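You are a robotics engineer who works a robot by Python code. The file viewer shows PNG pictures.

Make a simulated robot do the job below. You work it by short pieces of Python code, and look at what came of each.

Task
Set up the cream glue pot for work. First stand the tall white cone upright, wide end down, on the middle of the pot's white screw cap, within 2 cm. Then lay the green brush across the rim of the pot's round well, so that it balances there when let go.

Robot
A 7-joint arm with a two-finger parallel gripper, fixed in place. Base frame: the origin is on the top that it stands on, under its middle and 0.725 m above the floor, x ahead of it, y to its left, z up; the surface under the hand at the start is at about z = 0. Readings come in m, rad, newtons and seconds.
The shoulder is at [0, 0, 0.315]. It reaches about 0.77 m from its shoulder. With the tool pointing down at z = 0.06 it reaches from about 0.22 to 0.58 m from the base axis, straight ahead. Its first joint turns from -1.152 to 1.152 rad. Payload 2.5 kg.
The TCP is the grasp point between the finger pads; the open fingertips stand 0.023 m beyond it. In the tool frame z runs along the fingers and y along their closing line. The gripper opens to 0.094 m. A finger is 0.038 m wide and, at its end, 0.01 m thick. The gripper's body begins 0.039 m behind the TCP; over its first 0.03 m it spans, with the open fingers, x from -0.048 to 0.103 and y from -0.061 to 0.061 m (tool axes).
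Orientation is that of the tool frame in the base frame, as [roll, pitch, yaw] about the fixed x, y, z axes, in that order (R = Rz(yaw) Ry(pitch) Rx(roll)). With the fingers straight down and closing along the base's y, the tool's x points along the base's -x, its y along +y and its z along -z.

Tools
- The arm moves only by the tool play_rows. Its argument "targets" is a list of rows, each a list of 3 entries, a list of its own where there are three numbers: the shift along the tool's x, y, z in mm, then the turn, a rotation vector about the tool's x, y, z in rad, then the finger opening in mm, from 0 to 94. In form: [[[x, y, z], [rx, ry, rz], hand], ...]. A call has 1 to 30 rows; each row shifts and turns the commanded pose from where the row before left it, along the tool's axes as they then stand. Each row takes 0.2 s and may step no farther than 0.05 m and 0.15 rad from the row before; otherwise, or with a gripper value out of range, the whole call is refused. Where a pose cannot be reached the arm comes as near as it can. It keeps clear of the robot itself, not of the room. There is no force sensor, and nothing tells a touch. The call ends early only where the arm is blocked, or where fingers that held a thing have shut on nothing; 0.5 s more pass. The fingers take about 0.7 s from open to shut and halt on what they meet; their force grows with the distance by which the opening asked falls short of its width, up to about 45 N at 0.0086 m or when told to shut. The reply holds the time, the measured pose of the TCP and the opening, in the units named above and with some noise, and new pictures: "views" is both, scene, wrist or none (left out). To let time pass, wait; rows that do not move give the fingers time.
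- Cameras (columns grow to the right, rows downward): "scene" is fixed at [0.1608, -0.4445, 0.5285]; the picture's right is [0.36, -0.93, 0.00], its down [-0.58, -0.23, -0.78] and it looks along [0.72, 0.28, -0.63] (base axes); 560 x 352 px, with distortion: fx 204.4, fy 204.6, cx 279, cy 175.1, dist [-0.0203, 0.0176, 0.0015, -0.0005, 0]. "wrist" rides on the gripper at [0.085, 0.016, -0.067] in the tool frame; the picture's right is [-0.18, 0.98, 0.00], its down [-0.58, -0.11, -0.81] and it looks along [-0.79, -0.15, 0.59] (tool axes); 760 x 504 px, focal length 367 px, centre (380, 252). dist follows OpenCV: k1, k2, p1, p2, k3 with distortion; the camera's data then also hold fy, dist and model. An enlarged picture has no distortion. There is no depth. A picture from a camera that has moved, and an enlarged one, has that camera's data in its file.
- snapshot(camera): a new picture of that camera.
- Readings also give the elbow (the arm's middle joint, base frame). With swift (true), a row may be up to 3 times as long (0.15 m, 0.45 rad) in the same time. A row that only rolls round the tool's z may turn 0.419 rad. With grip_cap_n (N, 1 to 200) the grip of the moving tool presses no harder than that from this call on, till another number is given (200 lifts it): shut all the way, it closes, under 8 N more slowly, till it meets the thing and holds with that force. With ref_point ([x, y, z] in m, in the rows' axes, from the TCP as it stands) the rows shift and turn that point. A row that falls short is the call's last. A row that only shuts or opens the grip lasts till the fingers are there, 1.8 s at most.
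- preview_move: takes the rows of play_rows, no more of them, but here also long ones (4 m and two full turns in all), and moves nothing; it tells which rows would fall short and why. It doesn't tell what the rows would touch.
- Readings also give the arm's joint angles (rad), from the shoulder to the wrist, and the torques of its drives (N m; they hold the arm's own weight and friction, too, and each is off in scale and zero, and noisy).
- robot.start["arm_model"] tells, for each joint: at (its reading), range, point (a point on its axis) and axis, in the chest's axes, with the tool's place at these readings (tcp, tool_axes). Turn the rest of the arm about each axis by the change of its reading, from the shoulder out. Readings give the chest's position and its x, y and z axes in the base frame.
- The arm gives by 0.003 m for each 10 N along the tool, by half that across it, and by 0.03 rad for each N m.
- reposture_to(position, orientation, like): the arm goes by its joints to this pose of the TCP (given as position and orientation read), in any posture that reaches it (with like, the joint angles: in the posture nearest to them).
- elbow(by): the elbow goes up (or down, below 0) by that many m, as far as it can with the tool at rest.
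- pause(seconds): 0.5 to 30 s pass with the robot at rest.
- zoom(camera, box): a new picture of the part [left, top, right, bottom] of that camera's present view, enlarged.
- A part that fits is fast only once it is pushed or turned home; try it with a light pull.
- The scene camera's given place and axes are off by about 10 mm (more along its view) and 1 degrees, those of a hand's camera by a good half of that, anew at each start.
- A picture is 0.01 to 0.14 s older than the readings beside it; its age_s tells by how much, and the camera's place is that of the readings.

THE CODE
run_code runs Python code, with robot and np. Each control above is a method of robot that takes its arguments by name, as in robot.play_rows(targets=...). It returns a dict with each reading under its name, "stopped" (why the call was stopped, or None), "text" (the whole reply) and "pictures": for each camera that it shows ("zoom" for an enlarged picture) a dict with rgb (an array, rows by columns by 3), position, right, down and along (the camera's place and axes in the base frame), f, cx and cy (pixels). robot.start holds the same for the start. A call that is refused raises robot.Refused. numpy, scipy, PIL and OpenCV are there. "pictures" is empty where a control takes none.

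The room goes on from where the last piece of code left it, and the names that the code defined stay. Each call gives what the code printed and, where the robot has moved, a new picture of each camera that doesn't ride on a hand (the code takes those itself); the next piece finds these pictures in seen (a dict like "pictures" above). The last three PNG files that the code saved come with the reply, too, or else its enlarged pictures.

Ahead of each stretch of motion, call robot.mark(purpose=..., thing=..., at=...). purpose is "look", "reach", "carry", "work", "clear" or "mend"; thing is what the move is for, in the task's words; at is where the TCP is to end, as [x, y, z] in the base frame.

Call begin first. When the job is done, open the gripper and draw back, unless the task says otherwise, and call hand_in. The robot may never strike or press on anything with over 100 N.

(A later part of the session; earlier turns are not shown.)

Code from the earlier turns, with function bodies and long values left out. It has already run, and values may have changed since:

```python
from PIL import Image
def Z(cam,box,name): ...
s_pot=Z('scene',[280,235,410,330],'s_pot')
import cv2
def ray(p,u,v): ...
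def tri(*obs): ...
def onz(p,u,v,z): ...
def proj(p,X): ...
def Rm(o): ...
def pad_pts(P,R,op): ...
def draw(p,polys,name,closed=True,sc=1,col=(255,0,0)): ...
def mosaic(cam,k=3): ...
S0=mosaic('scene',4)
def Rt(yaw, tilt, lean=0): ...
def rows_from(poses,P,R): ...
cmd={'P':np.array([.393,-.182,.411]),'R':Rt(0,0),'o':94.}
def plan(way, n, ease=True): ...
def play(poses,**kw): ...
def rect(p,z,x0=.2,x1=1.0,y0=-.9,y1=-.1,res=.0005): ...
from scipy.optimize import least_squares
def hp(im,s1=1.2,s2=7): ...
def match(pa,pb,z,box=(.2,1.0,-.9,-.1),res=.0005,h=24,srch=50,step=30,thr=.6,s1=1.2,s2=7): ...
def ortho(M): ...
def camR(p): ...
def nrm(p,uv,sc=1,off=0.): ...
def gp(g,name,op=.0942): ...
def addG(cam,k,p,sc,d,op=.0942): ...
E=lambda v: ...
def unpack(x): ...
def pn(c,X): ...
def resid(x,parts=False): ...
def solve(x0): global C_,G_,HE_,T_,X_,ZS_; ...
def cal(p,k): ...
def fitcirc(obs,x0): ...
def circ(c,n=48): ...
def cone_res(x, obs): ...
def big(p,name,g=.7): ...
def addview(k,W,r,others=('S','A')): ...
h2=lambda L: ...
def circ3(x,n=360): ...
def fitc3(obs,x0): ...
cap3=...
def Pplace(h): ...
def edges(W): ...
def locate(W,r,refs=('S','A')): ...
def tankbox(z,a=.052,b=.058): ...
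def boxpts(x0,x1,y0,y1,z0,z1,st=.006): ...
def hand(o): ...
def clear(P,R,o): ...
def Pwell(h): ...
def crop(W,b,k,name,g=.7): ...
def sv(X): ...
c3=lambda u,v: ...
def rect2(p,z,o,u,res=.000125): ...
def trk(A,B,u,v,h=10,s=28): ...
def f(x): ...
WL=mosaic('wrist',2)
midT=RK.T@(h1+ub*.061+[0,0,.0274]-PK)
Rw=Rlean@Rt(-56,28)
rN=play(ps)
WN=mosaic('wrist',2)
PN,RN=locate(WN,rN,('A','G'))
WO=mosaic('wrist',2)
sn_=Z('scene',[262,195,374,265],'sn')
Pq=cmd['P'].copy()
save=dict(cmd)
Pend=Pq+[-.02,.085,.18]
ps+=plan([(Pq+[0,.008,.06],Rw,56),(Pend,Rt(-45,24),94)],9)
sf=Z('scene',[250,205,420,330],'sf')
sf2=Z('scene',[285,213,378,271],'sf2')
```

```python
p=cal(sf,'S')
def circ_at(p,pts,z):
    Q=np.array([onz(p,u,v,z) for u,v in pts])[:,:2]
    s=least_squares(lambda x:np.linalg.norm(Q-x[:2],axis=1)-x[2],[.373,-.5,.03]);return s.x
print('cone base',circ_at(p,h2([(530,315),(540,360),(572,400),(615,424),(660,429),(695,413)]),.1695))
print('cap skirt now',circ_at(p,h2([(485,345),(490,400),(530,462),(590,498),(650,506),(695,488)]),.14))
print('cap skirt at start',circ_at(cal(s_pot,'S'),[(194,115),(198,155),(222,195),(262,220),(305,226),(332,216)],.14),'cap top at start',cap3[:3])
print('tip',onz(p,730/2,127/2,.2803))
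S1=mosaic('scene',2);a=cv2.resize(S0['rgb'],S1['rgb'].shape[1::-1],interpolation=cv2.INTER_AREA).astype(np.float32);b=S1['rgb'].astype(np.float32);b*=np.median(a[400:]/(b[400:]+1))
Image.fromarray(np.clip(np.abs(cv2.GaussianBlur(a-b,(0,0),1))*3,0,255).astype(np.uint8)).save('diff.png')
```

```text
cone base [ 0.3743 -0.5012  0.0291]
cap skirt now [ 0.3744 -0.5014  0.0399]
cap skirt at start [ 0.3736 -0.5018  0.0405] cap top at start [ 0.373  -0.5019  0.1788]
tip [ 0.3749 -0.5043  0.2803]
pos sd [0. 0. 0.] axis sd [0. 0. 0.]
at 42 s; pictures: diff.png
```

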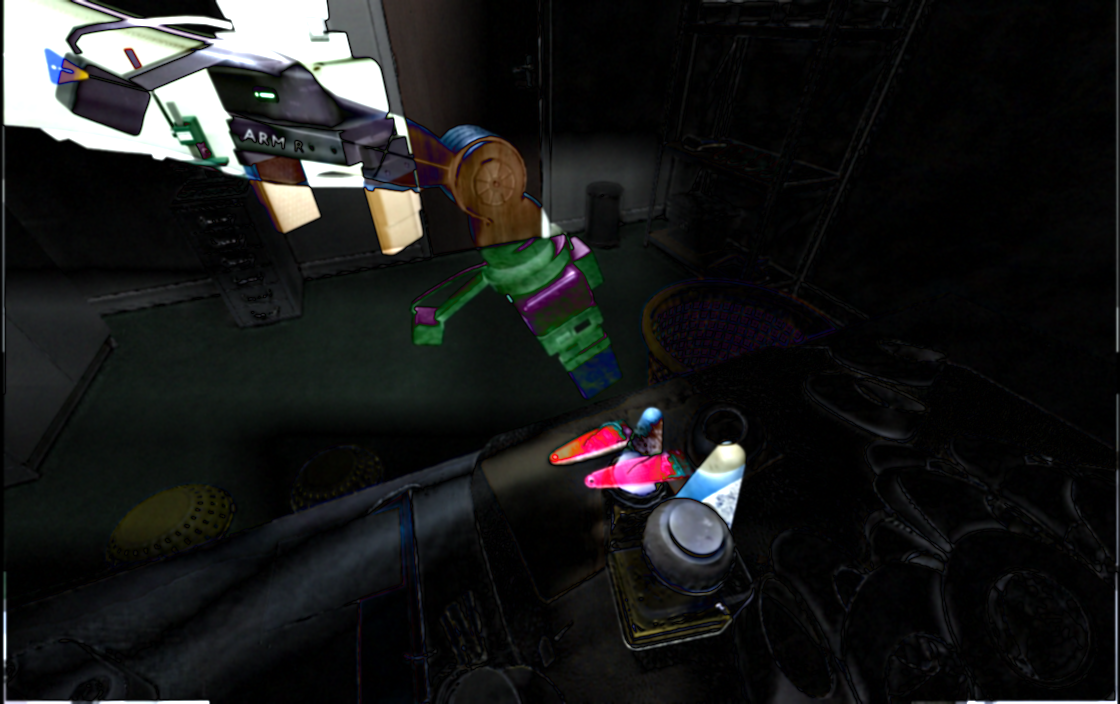

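Request:
hand_in()

```text
Handed in.
```

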